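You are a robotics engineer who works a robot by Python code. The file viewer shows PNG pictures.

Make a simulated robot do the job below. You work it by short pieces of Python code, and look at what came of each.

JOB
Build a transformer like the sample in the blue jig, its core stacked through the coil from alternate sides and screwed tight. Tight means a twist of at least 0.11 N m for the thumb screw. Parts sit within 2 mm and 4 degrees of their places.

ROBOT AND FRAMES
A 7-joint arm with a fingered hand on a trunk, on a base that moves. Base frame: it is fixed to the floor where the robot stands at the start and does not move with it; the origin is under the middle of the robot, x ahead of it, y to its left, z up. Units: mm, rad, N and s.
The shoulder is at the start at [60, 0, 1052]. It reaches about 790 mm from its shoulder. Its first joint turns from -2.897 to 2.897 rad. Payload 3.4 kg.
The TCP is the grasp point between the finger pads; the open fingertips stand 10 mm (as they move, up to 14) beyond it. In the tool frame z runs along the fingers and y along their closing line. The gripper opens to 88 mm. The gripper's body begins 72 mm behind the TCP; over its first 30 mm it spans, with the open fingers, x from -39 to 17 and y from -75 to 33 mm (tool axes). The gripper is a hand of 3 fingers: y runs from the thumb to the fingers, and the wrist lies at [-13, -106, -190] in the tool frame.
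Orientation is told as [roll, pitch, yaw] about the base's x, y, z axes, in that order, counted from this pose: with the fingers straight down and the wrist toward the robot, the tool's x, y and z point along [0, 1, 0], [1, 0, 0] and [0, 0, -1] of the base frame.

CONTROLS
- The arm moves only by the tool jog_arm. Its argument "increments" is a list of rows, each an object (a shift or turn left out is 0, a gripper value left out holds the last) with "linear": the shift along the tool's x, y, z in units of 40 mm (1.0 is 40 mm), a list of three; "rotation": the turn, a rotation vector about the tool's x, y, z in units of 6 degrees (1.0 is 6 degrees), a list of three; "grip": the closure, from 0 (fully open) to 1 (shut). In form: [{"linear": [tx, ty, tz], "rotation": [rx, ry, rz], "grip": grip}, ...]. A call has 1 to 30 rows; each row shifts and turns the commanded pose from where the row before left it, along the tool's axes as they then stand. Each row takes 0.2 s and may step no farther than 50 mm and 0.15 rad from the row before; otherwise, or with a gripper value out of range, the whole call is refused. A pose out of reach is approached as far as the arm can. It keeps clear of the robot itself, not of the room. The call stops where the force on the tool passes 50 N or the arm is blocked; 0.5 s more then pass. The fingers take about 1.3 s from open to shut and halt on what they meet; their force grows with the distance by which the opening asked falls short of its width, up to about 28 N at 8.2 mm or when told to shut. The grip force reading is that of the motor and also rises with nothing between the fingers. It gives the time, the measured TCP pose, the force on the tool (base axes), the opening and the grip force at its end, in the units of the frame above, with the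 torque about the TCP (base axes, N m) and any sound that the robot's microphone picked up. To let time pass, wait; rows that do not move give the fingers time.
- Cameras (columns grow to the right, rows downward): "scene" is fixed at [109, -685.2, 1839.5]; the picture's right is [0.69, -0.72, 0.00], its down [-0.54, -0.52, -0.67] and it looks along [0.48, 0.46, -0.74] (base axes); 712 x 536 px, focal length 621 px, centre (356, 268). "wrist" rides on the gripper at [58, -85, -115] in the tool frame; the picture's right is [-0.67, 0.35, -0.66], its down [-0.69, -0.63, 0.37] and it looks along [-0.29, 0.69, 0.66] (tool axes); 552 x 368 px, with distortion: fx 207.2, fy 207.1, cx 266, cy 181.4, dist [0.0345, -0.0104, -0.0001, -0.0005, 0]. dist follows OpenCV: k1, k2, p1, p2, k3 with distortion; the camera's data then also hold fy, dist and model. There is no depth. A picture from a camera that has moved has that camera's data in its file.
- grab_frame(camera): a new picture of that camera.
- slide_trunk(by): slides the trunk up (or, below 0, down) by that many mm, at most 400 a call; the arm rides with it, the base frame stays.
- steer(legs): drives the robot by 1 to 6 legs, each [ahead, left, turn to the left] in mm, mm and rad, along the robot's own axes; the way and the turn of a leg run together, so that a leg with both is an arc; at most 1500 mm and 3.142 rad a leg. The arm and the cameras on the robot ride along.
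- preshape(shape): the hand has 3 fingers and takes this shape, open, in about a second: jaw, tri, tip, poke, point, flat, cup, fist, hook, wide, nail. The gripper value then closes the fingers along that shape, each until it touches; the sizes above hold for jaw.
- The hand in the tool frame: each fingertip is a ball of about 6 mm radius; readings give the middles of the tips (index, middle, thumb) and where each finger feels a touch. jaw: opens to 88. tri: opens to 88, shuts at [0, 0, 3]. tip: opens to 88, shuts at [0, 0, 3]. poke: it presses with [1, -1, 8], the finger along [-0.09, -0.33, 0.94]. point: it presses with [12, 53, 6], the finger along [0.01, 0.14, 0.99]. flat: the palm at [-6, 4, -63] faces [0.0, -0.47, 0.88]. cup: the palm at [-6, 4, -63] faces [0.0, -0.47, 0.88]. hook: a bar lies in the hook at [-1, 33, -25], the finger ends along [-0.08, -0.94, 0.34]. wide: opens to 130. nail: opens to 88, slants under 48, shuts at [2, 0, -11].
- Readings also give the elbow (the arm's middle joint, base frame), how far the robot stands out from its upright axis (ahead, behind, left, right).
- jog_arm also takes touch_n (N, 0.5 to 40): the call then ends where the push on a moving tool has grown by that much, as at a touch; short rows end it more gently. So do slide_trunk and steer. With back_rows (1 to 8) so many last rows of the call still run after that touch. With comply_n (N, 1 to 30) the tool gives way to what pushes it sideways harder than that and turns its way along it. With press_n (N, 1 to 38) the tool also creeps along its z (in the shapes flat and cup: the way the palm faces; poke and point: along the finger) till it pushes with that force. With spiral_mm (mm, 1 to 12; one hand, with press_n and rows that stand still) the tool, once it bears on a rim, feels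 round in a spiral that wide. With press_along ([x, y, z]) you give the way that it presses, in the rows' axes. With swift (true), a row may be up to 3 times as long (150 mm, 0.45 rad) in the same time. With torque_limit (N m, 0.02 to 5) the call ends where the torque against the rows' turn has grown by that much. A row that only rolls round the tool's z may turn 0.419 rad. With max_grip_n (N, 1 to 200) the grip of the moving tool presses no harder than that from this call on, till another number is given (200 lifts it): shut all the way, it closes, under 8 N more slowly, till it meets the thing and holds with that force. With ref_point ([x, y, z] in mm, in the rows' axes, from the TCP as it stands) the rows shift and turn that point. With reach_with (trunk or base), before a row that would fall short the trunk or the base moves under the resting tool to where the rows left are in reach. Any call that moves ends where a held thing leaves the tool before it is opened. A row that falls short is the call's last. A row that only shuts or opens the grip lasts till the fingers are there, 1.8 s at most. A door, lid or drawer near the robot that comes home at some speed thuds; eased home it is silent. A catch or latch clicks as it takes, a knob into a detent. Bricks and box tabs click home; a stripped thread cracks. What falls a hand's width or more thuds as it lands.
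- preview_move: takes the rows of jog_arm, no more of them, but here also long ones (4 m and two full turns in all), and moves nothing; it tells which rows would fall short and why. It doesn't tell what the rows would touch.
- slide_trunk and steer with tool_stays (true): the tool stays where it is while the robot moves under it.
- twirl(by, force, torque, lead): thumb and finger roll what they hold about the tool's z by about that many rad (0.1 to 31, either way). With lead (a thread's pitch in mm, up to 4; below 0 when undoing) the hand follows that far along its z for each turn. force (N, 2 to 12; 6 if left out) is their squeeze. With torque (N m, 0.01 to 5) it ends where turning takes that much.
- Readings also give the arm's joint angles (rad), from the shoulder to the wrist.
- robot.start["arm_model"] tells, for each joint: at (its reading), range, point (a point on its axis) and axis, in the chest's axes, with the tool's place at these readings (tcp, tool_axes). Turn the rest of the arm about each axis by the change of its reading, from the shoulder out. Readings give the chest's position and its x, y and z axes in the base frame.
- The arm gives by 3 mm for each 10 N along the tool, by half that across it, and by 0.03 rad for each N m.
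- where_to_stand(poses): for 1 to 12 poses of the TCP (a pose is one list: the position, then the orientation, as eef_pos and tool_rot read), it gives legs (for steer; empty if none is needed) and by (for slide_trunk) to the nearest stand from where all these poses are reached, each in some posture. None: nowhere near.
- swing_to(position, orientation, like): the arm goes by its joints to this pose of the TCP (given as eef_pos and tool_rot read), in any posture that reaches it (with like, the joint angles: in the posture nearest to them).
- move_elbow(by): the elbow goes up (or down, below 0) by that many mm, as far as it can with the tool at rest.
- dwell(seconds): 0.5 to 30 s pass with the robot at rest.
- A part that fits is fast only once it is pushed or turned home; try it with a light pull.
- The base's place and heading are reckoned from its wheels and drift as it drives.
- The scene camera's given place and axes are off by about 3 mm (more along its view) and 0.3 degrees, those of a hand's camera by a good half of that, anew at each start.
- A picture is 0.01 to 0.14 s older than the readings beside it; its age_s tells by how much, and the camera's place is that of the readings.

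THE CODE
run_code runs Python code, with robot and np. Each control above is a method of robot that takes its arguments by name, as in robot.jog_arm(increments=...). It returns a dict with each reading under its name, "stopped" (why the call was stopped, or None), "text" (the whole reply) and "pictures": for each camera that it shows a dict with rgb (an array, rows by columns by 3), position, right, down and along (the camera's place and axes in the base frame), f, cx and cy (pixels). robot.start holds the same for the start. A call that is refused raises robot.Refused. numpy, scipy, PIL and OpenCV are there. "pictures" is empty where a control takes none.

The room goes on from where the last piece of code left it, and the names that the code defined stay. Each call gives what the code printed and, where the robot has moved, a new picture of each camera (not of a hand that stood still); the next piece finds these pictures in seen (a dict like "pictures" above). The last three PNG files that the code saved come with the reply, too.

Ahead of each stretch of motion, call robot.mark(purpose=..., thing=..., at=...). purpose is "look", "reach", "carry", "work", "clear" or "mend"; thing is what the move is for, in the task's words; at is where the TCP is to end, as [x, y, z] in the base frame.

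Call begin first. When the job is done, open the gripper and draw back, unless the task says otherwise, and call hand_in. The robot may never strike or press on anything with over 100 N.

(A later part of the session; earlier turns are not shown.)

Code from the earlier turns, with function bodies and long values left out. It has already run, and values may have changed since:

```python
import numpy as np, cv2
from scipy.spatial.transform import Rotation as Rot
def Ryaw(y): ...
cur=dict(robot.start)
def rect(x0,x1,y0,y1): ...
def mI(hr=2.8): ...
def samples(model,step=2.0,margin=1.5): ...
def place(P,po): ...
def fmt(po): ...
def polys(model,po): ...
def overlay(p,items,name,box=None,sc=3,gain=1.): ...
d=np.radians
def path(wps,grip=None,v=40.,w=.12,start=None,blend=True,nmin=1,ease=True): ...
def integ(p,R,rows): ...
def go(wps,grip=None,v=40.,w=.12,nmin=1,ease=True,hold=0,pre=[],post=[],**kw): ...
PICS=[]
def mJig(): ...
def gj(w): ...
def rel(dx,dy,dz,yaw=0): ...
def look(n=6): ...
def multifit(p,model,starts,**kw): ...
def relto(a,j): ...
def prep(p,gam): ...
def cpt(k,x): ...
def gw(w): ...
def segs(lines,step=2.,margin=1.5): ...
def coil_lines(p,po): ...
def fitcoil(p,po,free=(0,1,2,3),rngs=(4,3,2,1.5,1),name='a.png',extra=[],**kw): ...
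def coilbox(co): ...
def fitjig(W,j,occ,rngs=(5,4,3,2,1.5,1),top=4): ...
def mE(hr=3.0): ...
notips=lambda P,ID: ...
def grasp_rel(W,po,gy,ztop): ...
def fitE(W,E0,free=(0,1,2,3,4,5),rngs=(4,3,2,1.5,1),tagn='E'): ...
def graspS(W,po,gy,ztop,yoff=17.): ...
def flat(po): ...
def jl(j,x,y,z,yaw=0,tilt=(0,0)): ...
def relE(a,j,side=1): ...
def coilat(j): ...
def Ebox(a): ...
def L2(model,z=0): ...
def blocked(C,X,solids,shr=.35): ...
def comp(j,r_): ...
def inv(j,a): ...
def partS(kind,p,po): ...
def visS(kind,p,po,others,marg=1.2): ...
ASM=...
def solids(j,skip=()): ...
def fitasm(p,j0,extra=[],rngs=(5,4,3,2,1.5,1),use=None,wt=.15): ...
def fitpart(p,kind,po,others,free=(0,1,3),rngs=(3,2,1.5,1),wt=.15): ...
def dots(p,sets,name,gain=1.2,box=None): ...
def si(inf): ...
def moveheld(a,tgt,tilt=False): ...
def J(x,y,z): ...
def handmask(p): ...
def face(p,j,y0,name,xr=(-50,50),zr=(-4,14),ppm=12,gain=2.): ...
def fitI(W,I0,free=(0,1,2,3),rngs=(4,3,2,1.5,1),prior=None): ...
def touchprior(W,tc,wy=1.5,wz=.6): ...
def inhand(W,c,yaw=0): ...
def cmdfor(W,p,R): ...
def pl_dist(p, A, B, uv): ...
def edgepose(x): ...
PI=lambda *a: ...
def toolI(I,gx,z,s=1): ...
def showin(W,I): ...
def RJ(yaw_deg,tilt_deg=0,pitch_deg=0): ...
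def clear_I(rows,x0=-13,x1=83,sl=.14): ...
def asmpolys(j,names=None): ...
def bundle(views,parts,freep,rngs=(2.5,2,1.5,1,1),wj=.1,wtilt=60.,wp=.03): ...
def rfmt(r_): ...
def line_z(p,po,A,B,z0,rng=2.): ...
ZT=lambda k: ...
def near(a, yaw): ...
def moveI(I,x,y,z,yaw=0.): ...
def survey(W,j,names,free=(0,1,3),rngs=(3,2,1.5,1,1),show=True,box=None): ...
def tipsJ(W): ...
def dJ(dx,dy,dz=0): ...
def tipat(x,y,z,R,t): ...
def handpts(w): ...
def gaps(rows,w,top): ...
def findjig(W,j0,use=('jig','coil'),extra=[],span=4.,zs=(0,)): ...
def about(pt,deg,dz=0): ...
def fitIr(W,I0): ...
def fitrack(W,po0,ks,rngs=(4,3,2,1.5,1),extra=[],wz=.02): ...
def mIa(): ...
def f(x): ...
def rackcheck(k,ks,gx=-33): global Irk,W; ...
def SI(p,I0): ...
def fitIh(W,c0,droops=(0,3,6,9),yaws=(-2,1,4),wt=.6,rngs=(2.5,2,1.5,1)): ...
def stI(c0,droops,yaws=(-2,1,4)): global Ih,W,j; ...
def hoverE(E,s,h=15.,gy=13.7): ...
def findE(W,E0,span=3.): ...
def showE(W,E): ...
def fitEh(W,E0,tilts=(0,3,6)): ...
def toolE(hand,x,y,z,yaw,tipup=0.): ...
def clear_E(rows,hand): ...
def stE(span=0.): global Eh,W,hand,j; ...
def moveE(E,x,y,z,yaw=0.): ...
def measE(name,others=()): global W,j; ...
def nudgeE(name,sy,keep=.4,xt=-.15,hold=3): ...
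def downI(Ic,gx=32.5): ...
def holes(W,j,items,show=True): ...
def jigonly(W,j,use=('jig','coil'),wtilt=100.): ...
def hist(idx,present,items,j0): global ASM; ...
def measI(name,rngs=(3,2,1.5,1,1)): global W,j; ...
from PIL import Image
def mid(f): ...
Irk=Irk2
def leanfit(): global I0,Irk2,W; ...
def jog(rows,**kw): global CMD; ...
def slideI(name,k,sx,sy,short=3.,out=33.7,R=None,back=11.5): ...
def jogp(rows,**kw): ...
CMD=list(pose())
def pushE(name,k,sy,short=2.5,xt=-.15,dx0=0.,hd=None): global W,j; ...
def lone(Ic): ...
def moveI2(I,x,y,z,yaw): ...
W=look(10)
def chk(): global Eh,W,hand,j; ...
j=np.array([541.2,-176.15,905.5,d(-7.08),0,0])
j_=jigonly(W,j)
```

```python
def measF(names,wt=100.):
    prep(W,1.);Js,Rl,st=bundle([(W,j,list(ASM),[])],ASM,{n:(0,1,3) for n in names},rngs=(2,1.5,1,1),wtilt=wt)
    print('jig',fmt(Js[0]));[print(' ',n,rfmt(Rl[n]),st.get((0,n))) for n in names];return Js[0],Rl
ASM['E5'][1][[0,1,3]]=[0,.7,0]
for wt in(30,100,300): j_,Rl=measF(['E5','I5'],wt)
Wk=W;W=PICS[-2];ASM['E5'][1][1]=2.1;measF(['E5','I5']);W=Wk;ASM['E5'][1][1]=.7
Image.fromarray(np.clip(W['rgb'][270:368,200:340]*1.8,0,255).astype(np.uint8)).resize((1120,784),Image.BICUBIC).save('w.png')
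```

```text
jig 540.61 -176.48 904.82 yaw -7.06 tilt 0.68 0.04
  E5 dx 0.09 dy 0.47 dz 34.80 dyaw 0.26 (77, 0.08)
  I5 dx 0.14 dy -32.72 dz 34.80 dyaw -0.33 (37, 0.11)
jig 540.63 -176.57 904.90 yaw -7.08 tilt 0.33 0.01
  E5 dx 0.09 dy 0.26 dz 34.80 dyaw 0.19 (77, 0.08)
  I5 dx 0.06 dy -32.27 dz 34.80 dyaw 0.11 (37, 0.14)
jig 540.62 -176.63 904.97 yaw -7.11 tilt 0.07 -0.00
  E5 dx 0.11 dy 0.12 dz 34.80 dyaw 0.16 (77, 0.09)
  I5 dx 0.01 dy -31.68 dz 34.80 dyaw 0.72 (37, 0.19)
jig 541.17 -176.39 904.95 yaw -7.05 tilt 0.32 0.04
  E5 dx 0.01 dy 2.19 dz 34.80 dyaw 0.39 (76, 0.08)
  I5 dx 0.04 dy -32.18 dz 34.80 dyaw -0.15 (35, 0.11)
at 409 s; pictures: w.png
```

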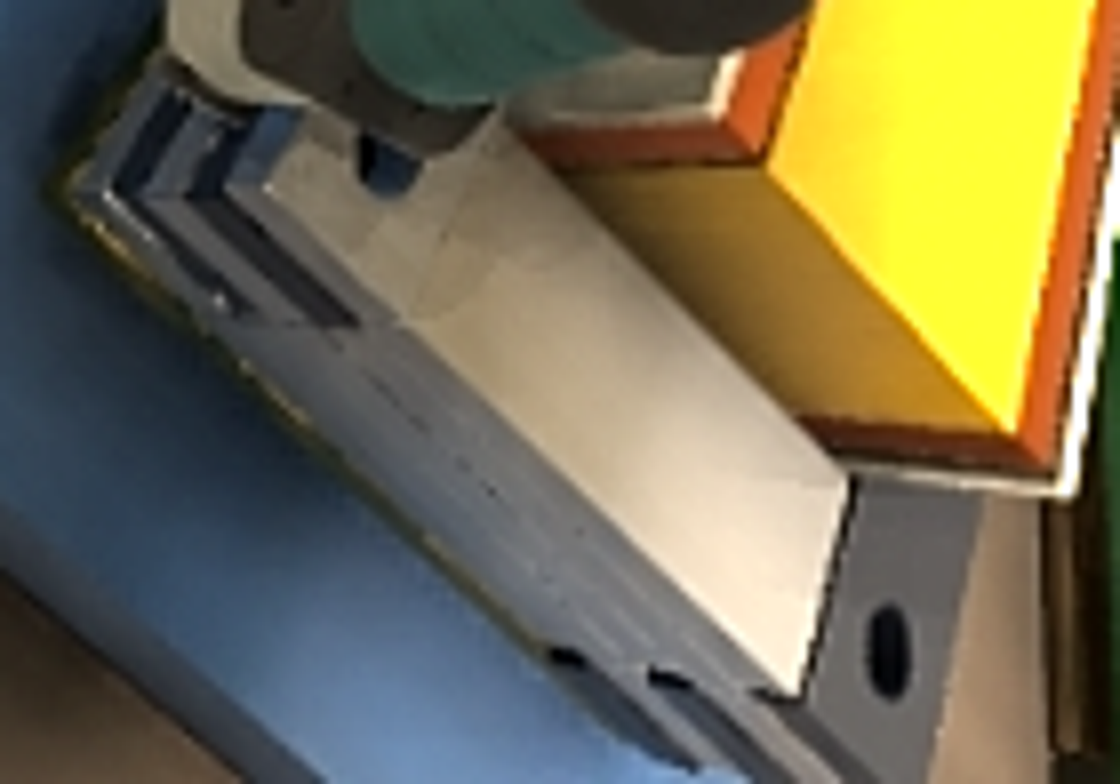

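```python
ASM['E5'][1][[0,1,3]]=[.05,.25,d(.15)];ASM['I5'][1][[0,1,3]]=[.08,-32.25,0];j=flat(j_)
Ic=comp(Irk,np.array([0,100.,0,0,0,0]));Ic[2]=900.5;p,R=toolI(Ic,-33,15,-1);print(p)
Rs_=RJ(-90,7);ps=J(-61,52,ZT(6)+16)
pre=path([(dJ(0,4,0),CMD[1])],v=5,start=tuple(CMD));st=integ(CMD[0],CMD[1],pre)[-1]
for nm,w_ in dict(a=[(dJ(0,20,8),CMD[1],10),(np.array([560,120,960.]),Ryaw(d(-50)),50),(p+[3,-15,25],R,20),(p,R)],
                  b=[(dJ(0,20,8),CMD[1],10),(np.array([610,150,960.]),Ryaw(d(-35)),50),(p+[15,-10,25],R,20),(p,R)]).items():
    rows=pre+path(w_,grip=(gj(26),3),v=38,w=.14,start=st)
    r2=path([(p-[0,0,16],R,1),(p+[0,-10,35],R,20),(ps+[0,30,5],Rs_,20),(ps,Rs_,1),(J(-62,33,ZT(6)+3),Rs_,1),(J(-92,33,ZT(6)),Rs_)],v=49,w=.14,start=(p,R),ease=False)
    print(nm,len(rows),len(r2),robot.preview_move(increments=rows+r2)['text'][:400])
```

```text
[525.01218545 295.25311637 915.5       ]
a 17 11 every row is in reach
fingertips at the last pose, as now bent (base frame): [[454.0, -170.0, 942.0], [440.0, -170.0, 941.0], [459.0, -92.0, 942.0]]
b 19 11 every row is in reach
fingertips at the last pose, as now bent (base frame): [[454.0, -170.0, 942.0], [440.0, -169.0, 941.0], [458.0, -92.0, 942.0]]
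at 409 s; pictures: scene, wrist
```

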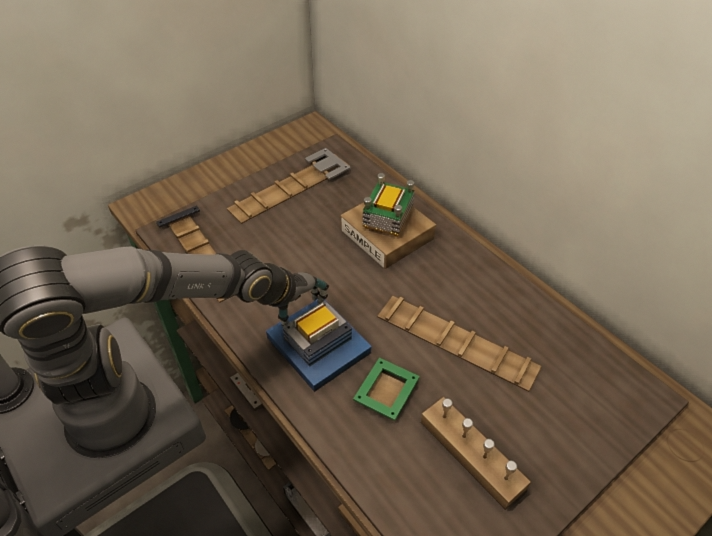

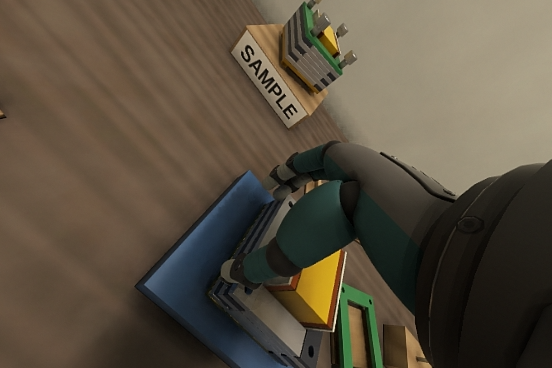

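```python
robot.mark(purpose='reach',thing='I lamination',at=[float(a) for a in p-[0,0,15]])
rows=pre+path([(dJ(0,20,8),CMD[1],10),(np.array([565,120,960.]),Ryaw(d(-48)),50),(p+[3,-15,25],R,20),(p,R)],grip=(gj(26),3),v=38,w=.14,start=st)+[{},{}]
gaps(rows,66,35);jogp(rows);print(cur['elbow'])
W=look(8);prep(W,.7)
overlay(W,[polys(mI(3),Ic)],'w.png',gain=1.4,box=(0,0,552,368),sc=2)
```

```text
tcp xyz | gap to coil, stack, jig
[[  0   0  -2  -4  -6  -8 -10 -14 -19 -26 -34 -42 -50 -58 -66 -72 -74 -74
  -74]
 [ 55  73 109 145 181 216 252 284 311 335 357 378 399 421 443 460 466 466
  466]
 [ 34  41  44  46  48  50  52  53  52  50  48  45  42  39  36  21  11  11
   11]
 [ 19  38  67  96 125 154 185 212 235 255 274 294 315 338 360 378 384 384
  384]
 [  4  23  54  84 113 142 172 199 222 242 260 280 300 322 344 360 366 366
  366]
 [ 24  31  42  65  92 121 152 177 198 217 234 252 272 292 314 328 333 333
  333]]
t 413.3 stop None p [520.8, 297.0, 914.5] rot [0.0, 0.001, -1.786] F [0.2, -0.7, 0.1] T [0.01, -0.02, 0.04] w 25.1 ff 0.1
   meas-cmd [-4.21  1.75 -1.  ] [ 0.06 -0.01  0.15] rows 19 q [-1.044, 1.04, -0.028, 0.794, -0.258, 1.887, 2.674]
[339.3, 160.9, 1152.2]
at 413 s; pictures: scene, wrist, w.png
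```

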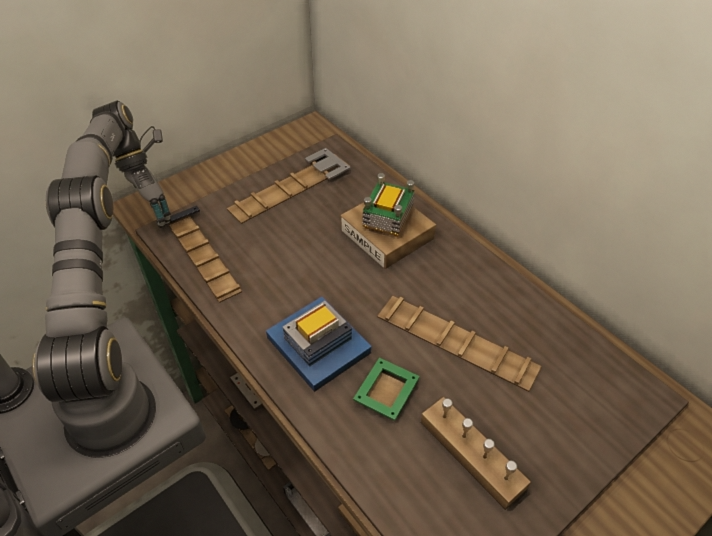

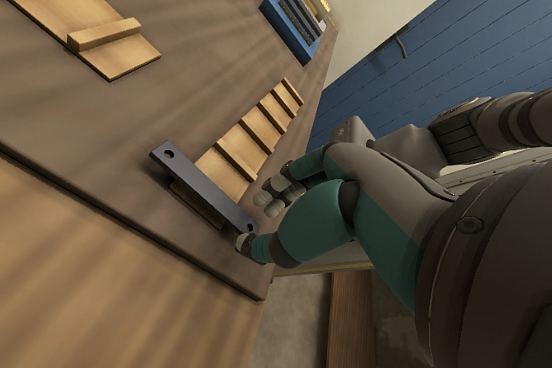

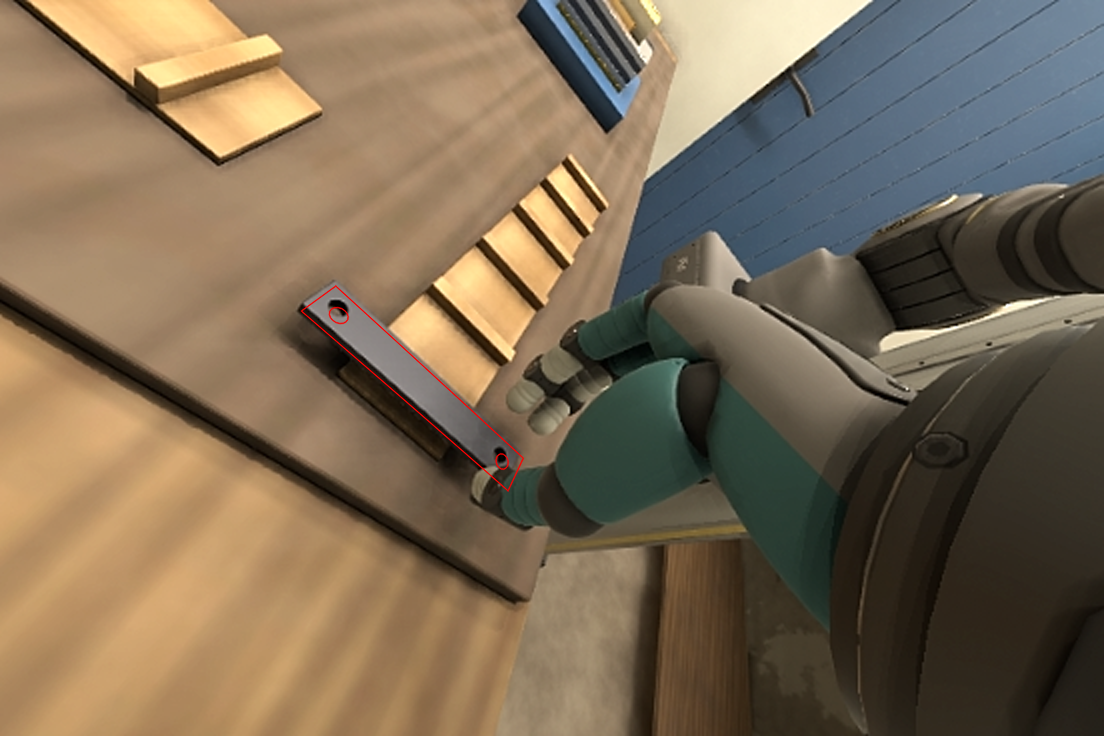

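```python
def fixz(Ic,zt):
    I0=Ic.copy();I0[2]=W['tp'][2]-zt
    q,inf=multifit(W,None,[I0+[a,b_,0,0,0,0] for a in(-3,0,3) for b_ in(-3,0,3)],free=(0,1,3),rngs=(4,3,2,1.5,1),S=SI(W,I0),thr=3);print('fixed z',fmt(q),si(inf));showin(W,q);return q
Ic=fixz(Ic,15.);Il_=lone(Ic)
overlay(W,[polys(mIa(),Ic)],'w.png',gain=1.6,box=(100,110,320,280),sc=5)
```

```text
fixed z 558.56 286.09 900.50 yaw -12.78 {'n': 308, 'med': 0.173, 'inl': 0.91}
in tool: centre [34.74  1.79 14.97] at x=0: [ 0.    1.54 15.  ] yaw 0.4 droop -0.0 roll -0.1
558.56 286.05 900.42 yaw -12.78 {'n': 308, 'med': 0.172, 'inl': 0.9, 'dil': 0.0}
in tool: centre [34.75  1.83 15.05] at x=0: [ 0.    1.58 15.07] yaw 0.4 droop -0.0 roll -0.1
at 413 s; pictures: w.png
```

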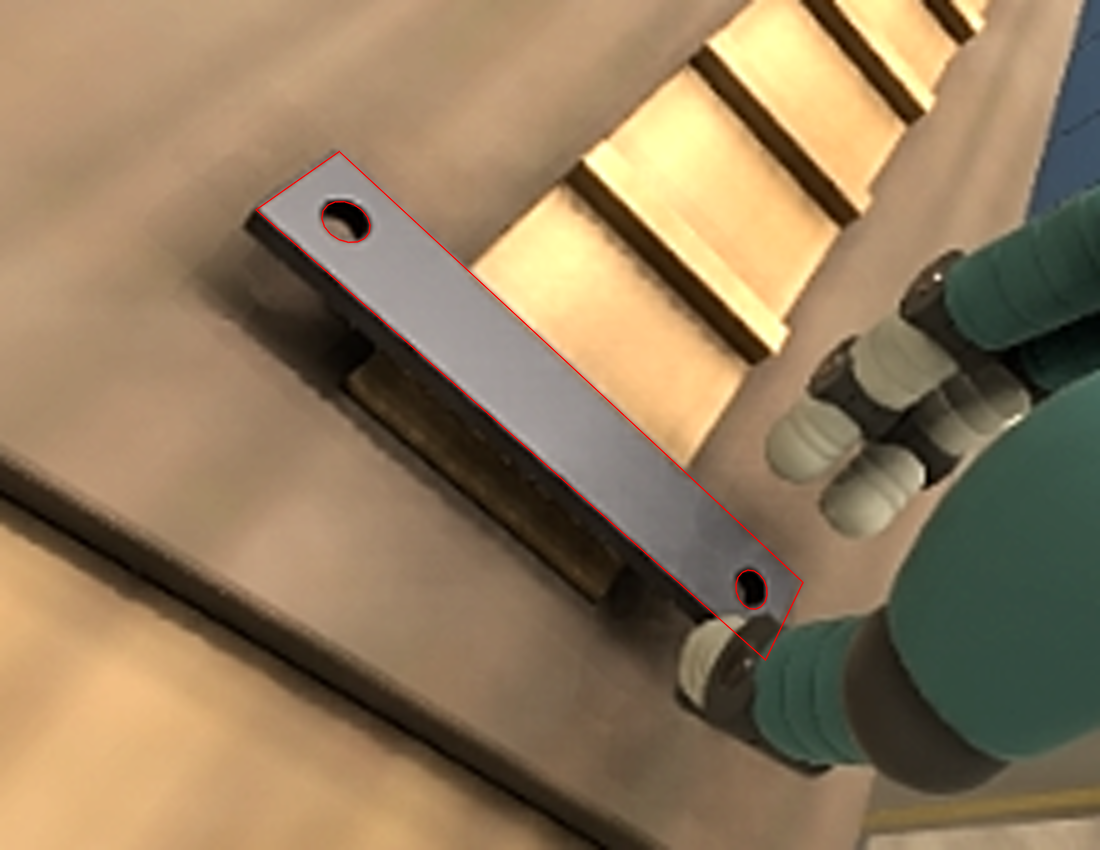

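```python
for zt in(11,13,17,19):
    q=Ic.copy();v=Ic[:3]-W['position'];q[:3]+=v*(-(zt-15)/v[2]);lone(q)
def ledgefit(W,po0,ksI,ksL,hw=3.,hl=30.,verbose=True):
    Ps,Ts=[],[]
    for k_ in ksI: P,T_,ID=samples(mI(3),1.5);Ps.append(P+[0,50.*k_,0]);Ts.append(T_)
    for k_ in ksL:
        xs=np.arange(-26,26.1,2.);Ps.append(np.c_[xs,np.full(len(xs),50.*k_+hw),np.full(len(xs),-6.)]);Ts.append(np.tile([1.,0,0],(len(xs),1)))
    P=np.vstack(Ps);S_=(P,np.vstack(Ts),np.zeros((len(P),2),int))
    return multifit(W,None,[po0+[a,b_,0,0,0,0] for a,b_ in[(0,0),(0,1.5),(0,-1.5)]],free=(0,1,2,3),rngs=(3,2,1.5,1),S=S_,thr=3,prior=lambda q:np.r_[.02*(q[2]-po0[2])])
po0=comp(Ic,np.array([0,-100.,0,0,0,0]))
for hw in(2.5,3,3.5,4):
    q,inf=ledgefit(W,po0,(2,),(1,0,-1,-2,-3),hw);print(hw,fmt(q),si(inf));showin(W,comp(q,np.array([0,100.,0,0,0,0])))
overlay(W,[[place(np.c_[rect(-30,30,50*k_-3,50*k_+3),np.full(4,-6.)],po0) for k_ in(1,0,-1,-2,-3)]],'w.png',gain=1.2,box=(180,60,330,200),sc=7)
```

```text
558.56 286.05 900.43 yaw -12.78 {'n': 308, 'med': 0.172, 'inl': 0.9, 'dil': 0.0}
in tool: centre [34.75  1.83 15.05] at x=0: [ 0.    1.58 15.07] yaw 0.4 droop -0.0 roll -0.1
558.56 286.05 900.42 yaw -12.78 {'n': 308, 'med': 0.172, 'inl': 0.9, 'dil': 0.0}
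in tool: centre [34.75  1.83 15.05] at x=0: [ 0.    1.58 15.07] yaw 0.4 droop -0.0 roll -0.1
558.56 286.05 900.42 yaw -12.78 {'n': 308, 'med': 0.172, 'inl': 0.9, 'dil': 0.0}
in tool: centre [34.75  1.83 15.05] at x=0: [ 0.    1.58 15.08] yaw 0.4 droop -0.0 roll -0.1
558.56 286.05 900.42 yaw -12.78 {'n': 308, 'med': 0.172, 'inl': 0.9, 'dil': 0.0}
in tool: centre [34.75  1.83 15.05] at x=0: [ 0.    1.58 15.08] yaw 0.4 droop -0.0 roll -0.1
2.5 536.21 186.93 898.15 yaw -12.79 {'n': 300, 'med': 0.118, 'inl': 0.82}
in tool: centre [34.88  3.45 17.32] at x=0: [ 0.    3.19 17.34] yaw 0.4 droop -0.0 roll -0.1
3 536.16 187.20 898.54 yaw -12.80 {'n': 297, 'med': 0.104, 'inl': 0.87}
in tool: centre [34.79  3.19 16.93] at x=0: [ 0.    2.93 16.95] yaw 0.4 droop -0.0 roll -0.1
3.5 536.18 187.48 898.98 yaw -12.77 {'n': 296, 'med': 0.085, 'inl': 0.92}
in tool: centre [34.7   2.91 16.49] at x=0: [ 0.    2.67 16.52] yaw 0.4 droop -0.0 roll -0.1
4 536.14 187.75 899.42 yaw -12.78 {'n': 296, 'med': 0.095, 'inl': 0.92}
in tool: centre [34.63  2.66 16.05] at x=0: [ 0.    2.41 16.08] yaw 0.4 droop -0.0 roll -0.1
at 413 s; pictures: w.png
```

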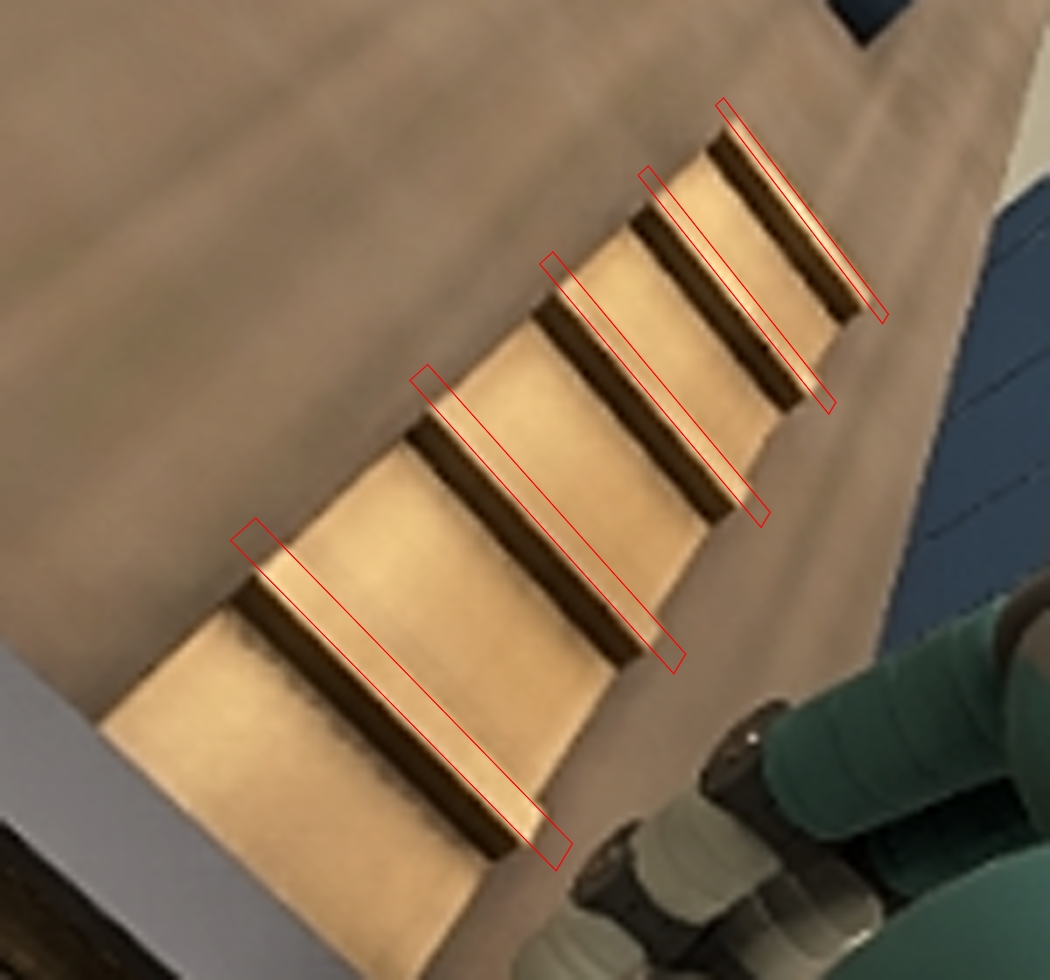

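```python
go([(*rel(2,1.3,7),3),rel(2,1.3,15.2)],v=5,touch_n=4,hold=2)
W=look(8);prep(W,.7);q,inf=ledgefit(W,po0+[0,0,-1,0,0,0],(2,),(1,0,-1,-2,-3),3.75);print(fmt(q),si(inf));Ic=comp(q,np.array([0,100.,0,0,0,0]));showin(W,Ic);lone(Ic)
overlay(W,[polys(mIa(),Ic)],'w.png',gain=1.6,box=(100,110,320,280),sc=5)
```

```text
t 415.1 stop None p [525.6, 294.5, 900.1] rot [0.0, 0.001, -1.786] F [-0.1, -0.6, -0.1] T [-0.03, -0.02, -0.03] w 25.1 ff 0.1
   meas-cmd [-1.08  0.95 -0.2 ] [ 0.06 -0.01  0.15] rows 7 q [-1.037, 1.066, -0.03, 0.799, -0.258, 1.855, 2.676]
534.10 187.50 899.70 yaw -12.83 {'n': 265, 'med': 0.087, 'inl': 0.95}
in tool: centre [30.77  2.01  0.58] at x=0: [0.   1.75 0.6 ] yaw 0.5 droop -0.0 roll -0.1
556.55 286.85 902.09 yaw -12.89 {'n': 263, 'med': 0.106, 'inl': 0.91, 'dil': 0.0}
in tool: centre [30.61  0.15 -1.81] at x=0: [ 0.   -0.14 -1.79] yaw 0.5 droop -0.0 roll -0.1
at 415 s; pictures: scene, wrist, w.png
```

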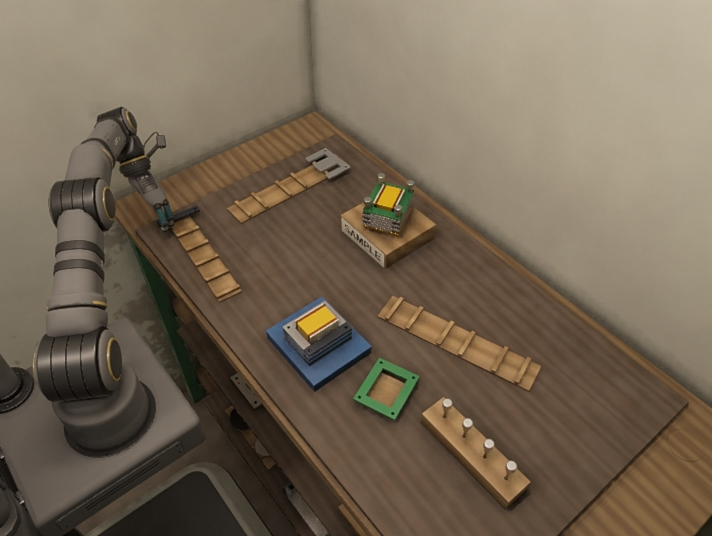

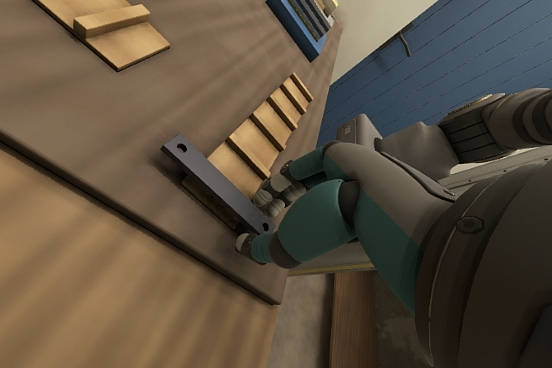

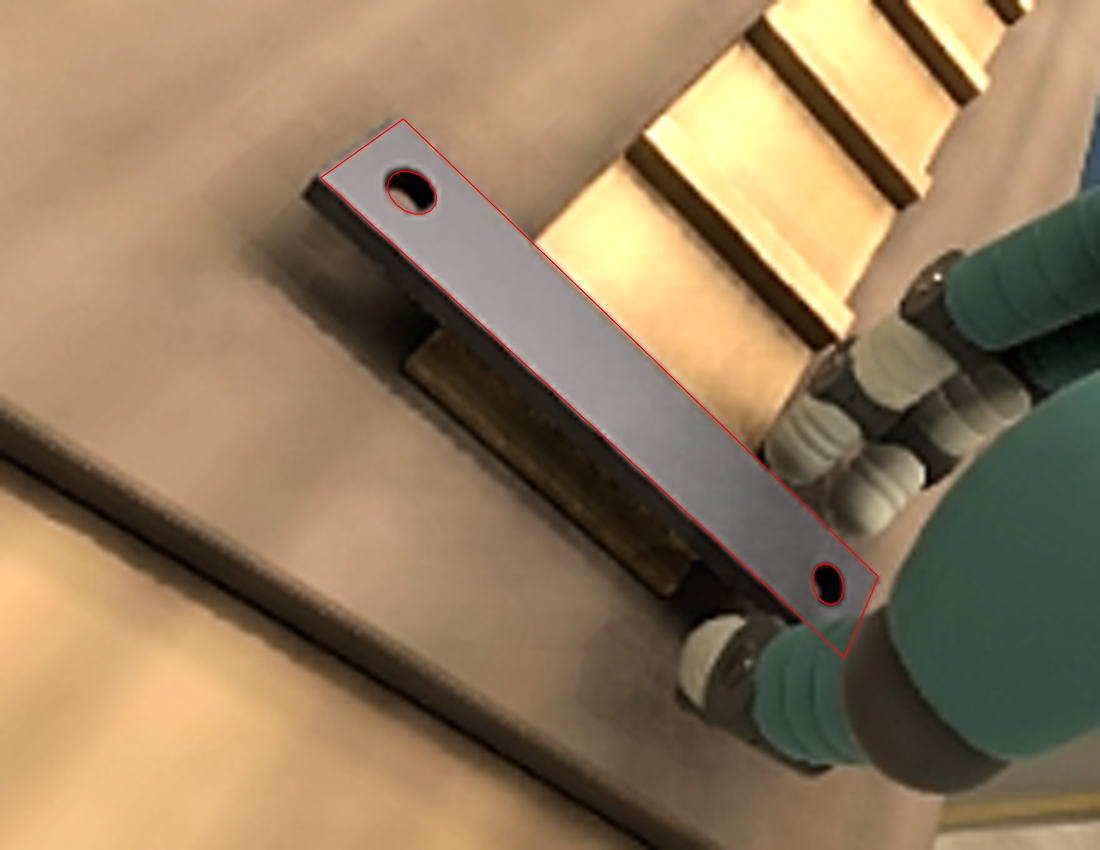

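```python
jog([{'grip':gj(21)},{'grip':gj(15)},{'grip':gj(9)},{}]);print(cur.get('touch'))
robot.mark(purpose='carry',thing='I lamination',at=[float(a) for a in J(-60,32.5,ZT(6)+5)])
go([(CMD[0]+[0,0,18],CMD[1]@Rot.from_euler('y',d(2)).as_matrix())],v=7,hold=0)
W=look(6);prep(W,.7);Ih=fitIh(W,[30.7,1,0],droops=(0,3,6),yaws=(-6,-3,0,3,6));print(cur.get('touch'))
overlay(W,[polys(mIa(),Ih)],'w.png',gain=1.6,box=(100,110,320,280),sc=5)
```

```text
t 416.9 stop None p [525.3, 294.5, 900.3] rot [0.0, 0.001, -1.786] F [-0.6, -0.9, -0.5] T [-0.02, 0.02, -0.02] w 12.7 ff 15.2
   meas-cmd [-1.38  0.95  0.  ] [ 0.06 -0.01  0.15] rows 4 q [-1.038, 1.065, -0.03, 0.799, -0.257, 1.855, 2.676]
[[6.5, 8.0, 2.6], [-9.6, 7.8, 3.4], [0.3, -8.6, 0.7]]
t 418.6 stop None p [527.3, 295.1, 917.6] rot [0.025, -0.001, -1.784] F [-0.9, -0.3, -1.0] T [-0.04, 0.02, 0.01] w 11.9 ff 11.1
   meas-cmd [ 0.62  1.55 -0.7 ] [0.07 0.57 0.27] rows 5 q [-1.051, 1.033, -0.042, 0.799, -0.271, 1.878, 2.679]
557.46 287.45 916.45 yaw 169.25 tilt 0.57 1.88 {'n': 240, 'med': 0.066, 'inl': 0.95, 'dil': 0.0}
in tool: centre [31.31 -0.56  2.7 ] at x=0: [0.   0.25 0.78] yaw -1.5 droop 3.5 roll 0.3
[[5.4, 7.1, 3.4], [-8.9, 6.8, 3.0], [-0.4, -8.8, 1.5]]
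at 419 s; pictures: scene, wrist, w.png
```

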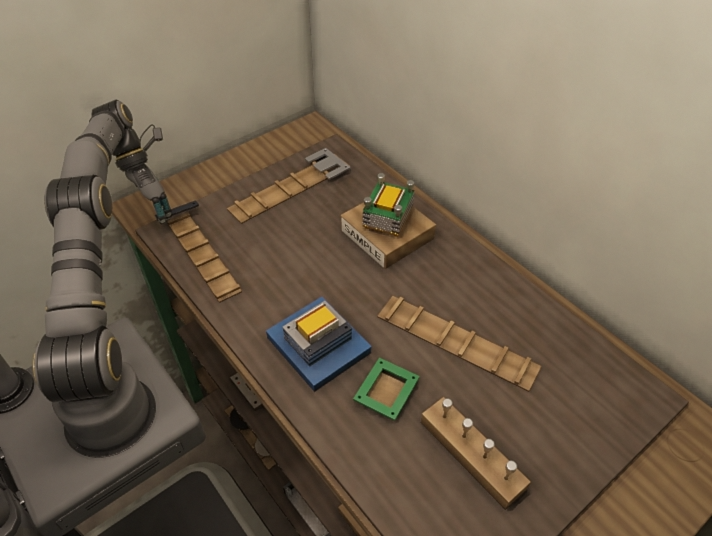

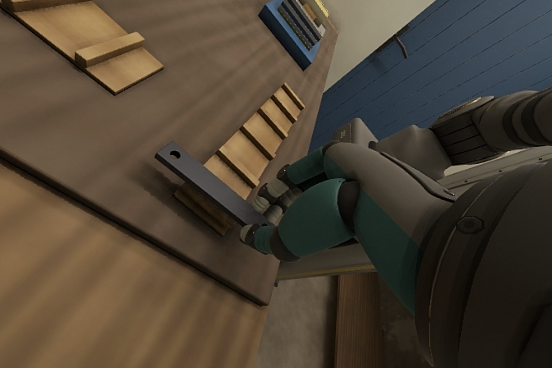

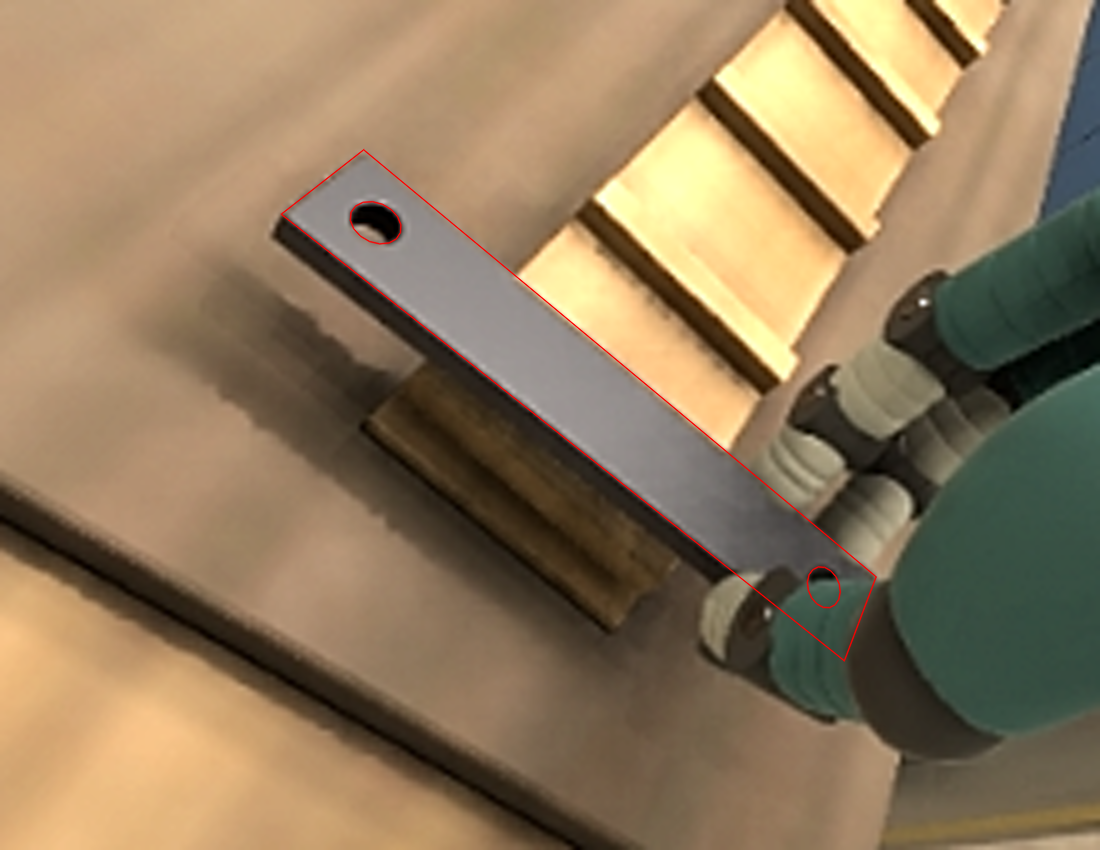

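```python
k=6;Rs_=RJ(-91,7);ps=J(-60,54,ZT(k)+15)
rows=path([(J(-66,200,28),RJ(-93,5),40),(J(-62,90,ZT(k)+16),Rs_,20),(ps,Rs_)],v=36,w=.1,start=tuple(CMD))+[{},{}]
gaps(rows,14,35);jogp(rows)
W=look(6);prep(W,.7);Ih=fitIh(W,[31.3,.3,.8],droops=(3,6,9,12,15),yaws=(-11,-7,-3,1,5,9))
prep(W,1.);j=flat(findjig(W,j,use=None,extra=[('I',Ih)],span=3.));print(relto(Ih,j),tipsJ(W),cur.get('touch'))
h=holes(W,j,[('E5+',40,32.2,ZT(5)),('I5-',-39.9,-32.2,ZT(5)),('I5+',40,-32.2,ZT(5))])
overlay(W,[polys(mIa(),Ih),asmpolys(j)],'w.png',gain=1.3)
```

```text
tcp xyz | gap to coil, stack, jig
[[-72 -71 -70 -69 -69 -68 -67 -66 -65 -64 -63 -62 -61 -60 -60 -60]
 [447 414 381 348 315 283 250 217 184 152 121  88  65  54  54  54]
 [ 14  16  18  20  22  23  25  28  33  40  49  56  56  56  56  56]
 [373 341 308 275 243 210 177 145 113  83  56  36  25  20  20  20]
 [356 323 290 257 225 192 160 128  97  69  49  33  19  15  15  15]
 [323 290 258 226 195 164 133 105  81  66  51  47  46  46  46  46]]
t 422.0 stop None p [488.0, -114.4, 960.6] rot [0.121, 0.002, -1.719] F [-0.1, 0.9, -0.8] T [0.03, 0.03, -0.02] w 12.7 ff 11.9
   meas-cmd [ 0.24  1.22 -0.17] [ 0.12  0.05 -0.38] rows 16 q [-0.642, -0.091, -0.408, 2.323, -0.778, 1.122, 2.299]
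519.28 -119.91 957.34 yaw 172.73 tilt 0.42 4.94 {'n': 241, 'med': 0.057, 'inl': 0.98, 'dil': 0.0}
in tool: centre [31.16 -0.4   7.25] at x=0: [0.   0.25 0.69] yaw -1.2 droop 11.9 roll -0.2
jig 539.02 -177.00 904.39 yaw -7.23 {'n': 544, 'med': 0.145, 'inl': 0.91}
dx -26.76 dy 54.15 dz 52.95 dyaw -0.04 tilt 0.42 4.94 [[-53.   43.2  54.2]
 [-67.3  42.4  51.9]
 [-57.5  66.4  53.8]] [[4.5, 6.9, 3.3], [-10.0, 8.0, 3.7], [0.3, -8.0, 2.7]]
  E5+ x 39.85 y 32.35 r 3.03 n 16 | per mm of z: -0.37 0.74
  I5- x -39.80 y -31.85 r 2.87 n 16 | per mm of z: 0.19 1.19
  I5+ x 39.89 y -32.56 r 2.86 n 11 | per mm of z: -0.37 1.19
at 422 s; pictures: scene, wrist, w.png
```

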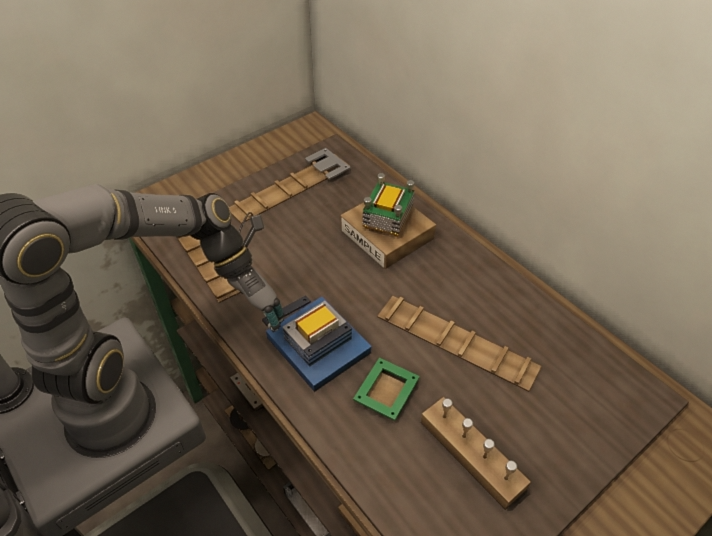

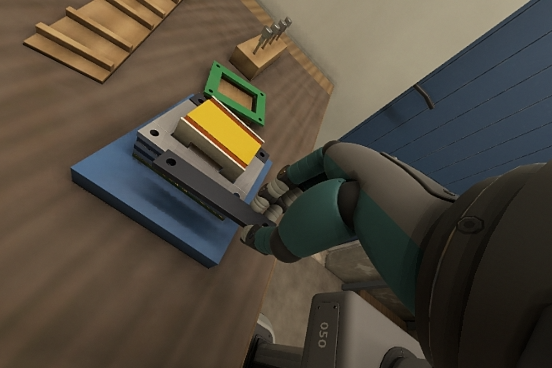

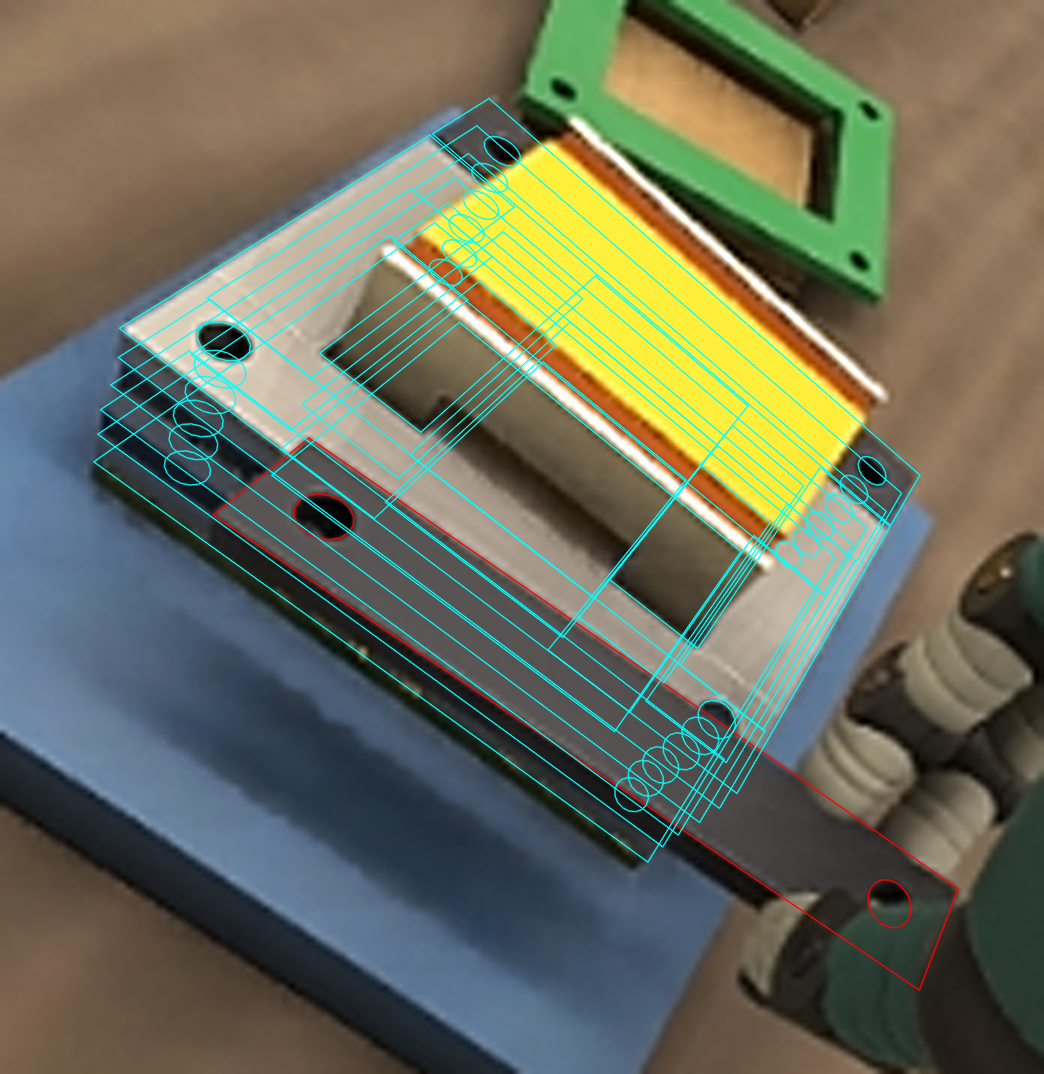

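```python
def moveI3(I,x,y,z,yaw,up):
    p,R=moveI2(I,x,y,z,yaw);Q=Rot.from_rotvec(R[:,1]*d(up)).as_matrix();return p,Q@R
rows=path([(*moveI3(Ih,-29,37,ZT(k)+8,-.6,2),6),moveI3(Ih,-29,33.5,ZT(k)+2.3,-.6,2.5)],v=10,w=.06,start=tuple(CMD))+[{}]
print(moveI3(Ih,-29,33.5,ZT(k)+2.3,-.6,2.5)[1].round(2))
jogp(rows)
stI([31.3,.3,.7],droops=(11,13,15,17),yaws=(-6,-2,2))
```

```text
[[ 0.96 -0.15  0.25]
 [-0.15 -0.99 -0.03]
 [ 0.25 -0.   -0.97]]
t 423.5 stop None p [481.9, -134.4, 946.2] rot [0.251, 0.005, -1.725] F [0.1, 0.7, -1.4] T [0.0, 0.0, 0.0] w 12.7 ff 11.6
   meas-cmd [-0.91  1.11 -1.97] [ 0.01  0.07 -0.2 ] rows 6 q [-0.595, -0.159, -0.417, 2.464, -0.941, 0.986, 2.475]
514.46 -140.57 948.43 yaw 171.03 tilt -0.03 -1.13 {'n': 235, 'med': 0.065, 'inl': 0.96, 'dil': 0.0}
in tool: centre [31.11  0.14  7.72] at x=0: [0.   0.06 0.37] yaw 0.1 droop 13.3 roll -0.2
jig 539.81 -176.07 906.00 yaw -7.17 {'n': 465, 'med': 0.141, 'inl': 0.88}
dx -29.57 dy 32.07 dz 42.43 dyaw -1.80 tilt -0.03 -1.13 index [-57.4  21.3  40. ] [[4.3, 7.3, 3.2], [-9.2, 6.6, 2.9], [-0.1, -8.3, 3.6]]
at 423 s; pictures: scene, wrist, w.png
```

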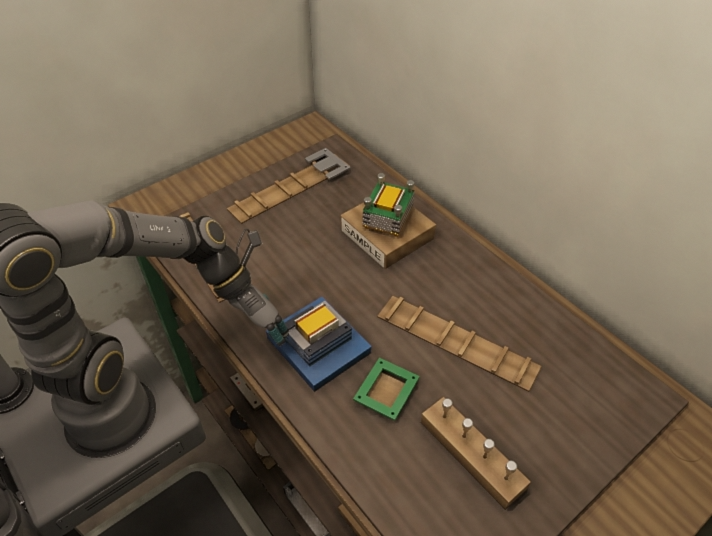

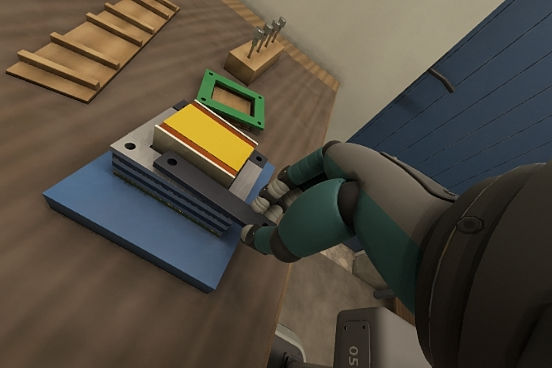

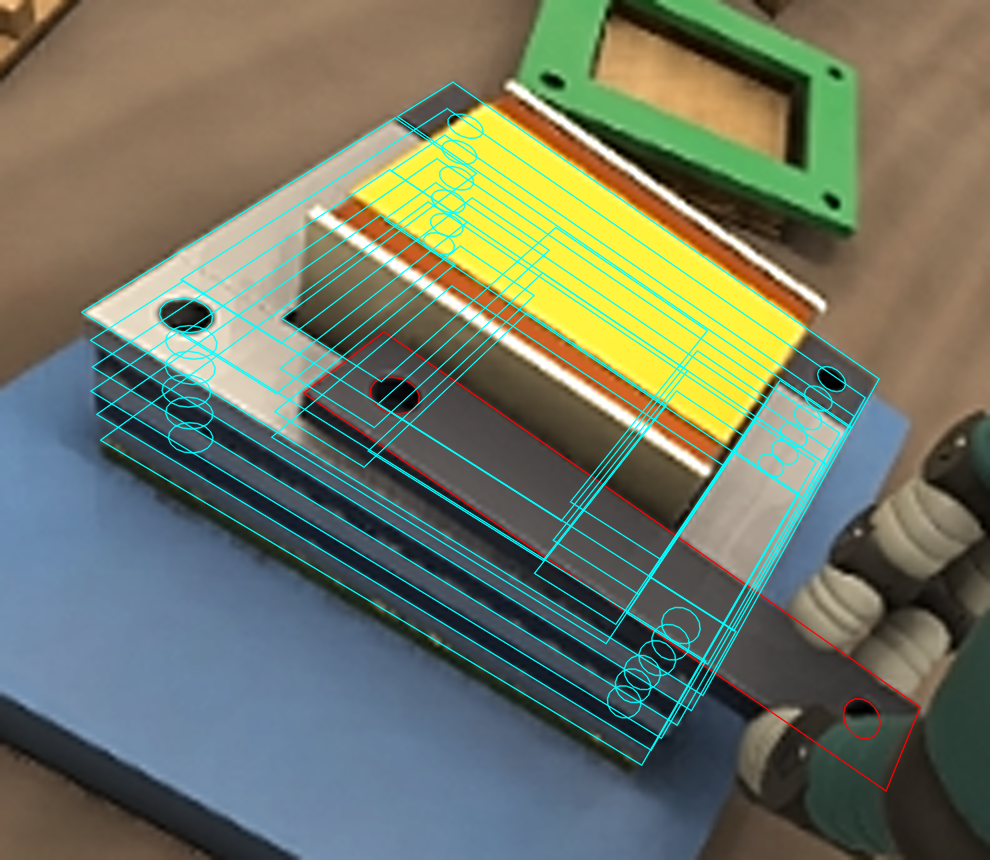

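```python
go([(dJ(.8,.7,-1.3),CMD[1])],v=2,ease=False,post=[{},{'grip':gj(23)},{},{}])
ASM['I6']=(ASM['I3'][0],np.array([-28.8,32.6,ZT(6),d(-1.4),0,0]))
measI('I6');print(cur['fingertips'])
```

```text
t 425.3 stop None p [482.8, -133.8, 944.8] rot [0.253, 0.005, -1.725] F [0.1, 0.1, 0.3] T [0.01, 0.02, 0.02] w 21.8 ff 0.0
   meas-cmd [-0.89  1.12 -2.07] [-0.01 -0.04 -0.2 ] rows 5 q [-0.597, -0.148, -0.415, 2.461, -0.941, 0.981, 2.48]
jig 539.28 -176.35 905.82 yaw -7.08 tilt 0.15 -0.12
  I6 dx -28.42 dy 33.83 dz 40.80 dyaw -0.55 (108, 0.14)
  I6+ x 11.60 y 33.24 r 3.03 n 16 | per mm of z: -0.33 0.67
index [-55.42  17.43  39.25] None
[[5.3, 16.4, 4.2], [-9.4, 17.3, 2.6], [-0.1, -17.9, 0.9]]
at 425 s; pictures: scene, wrist, w.png
```

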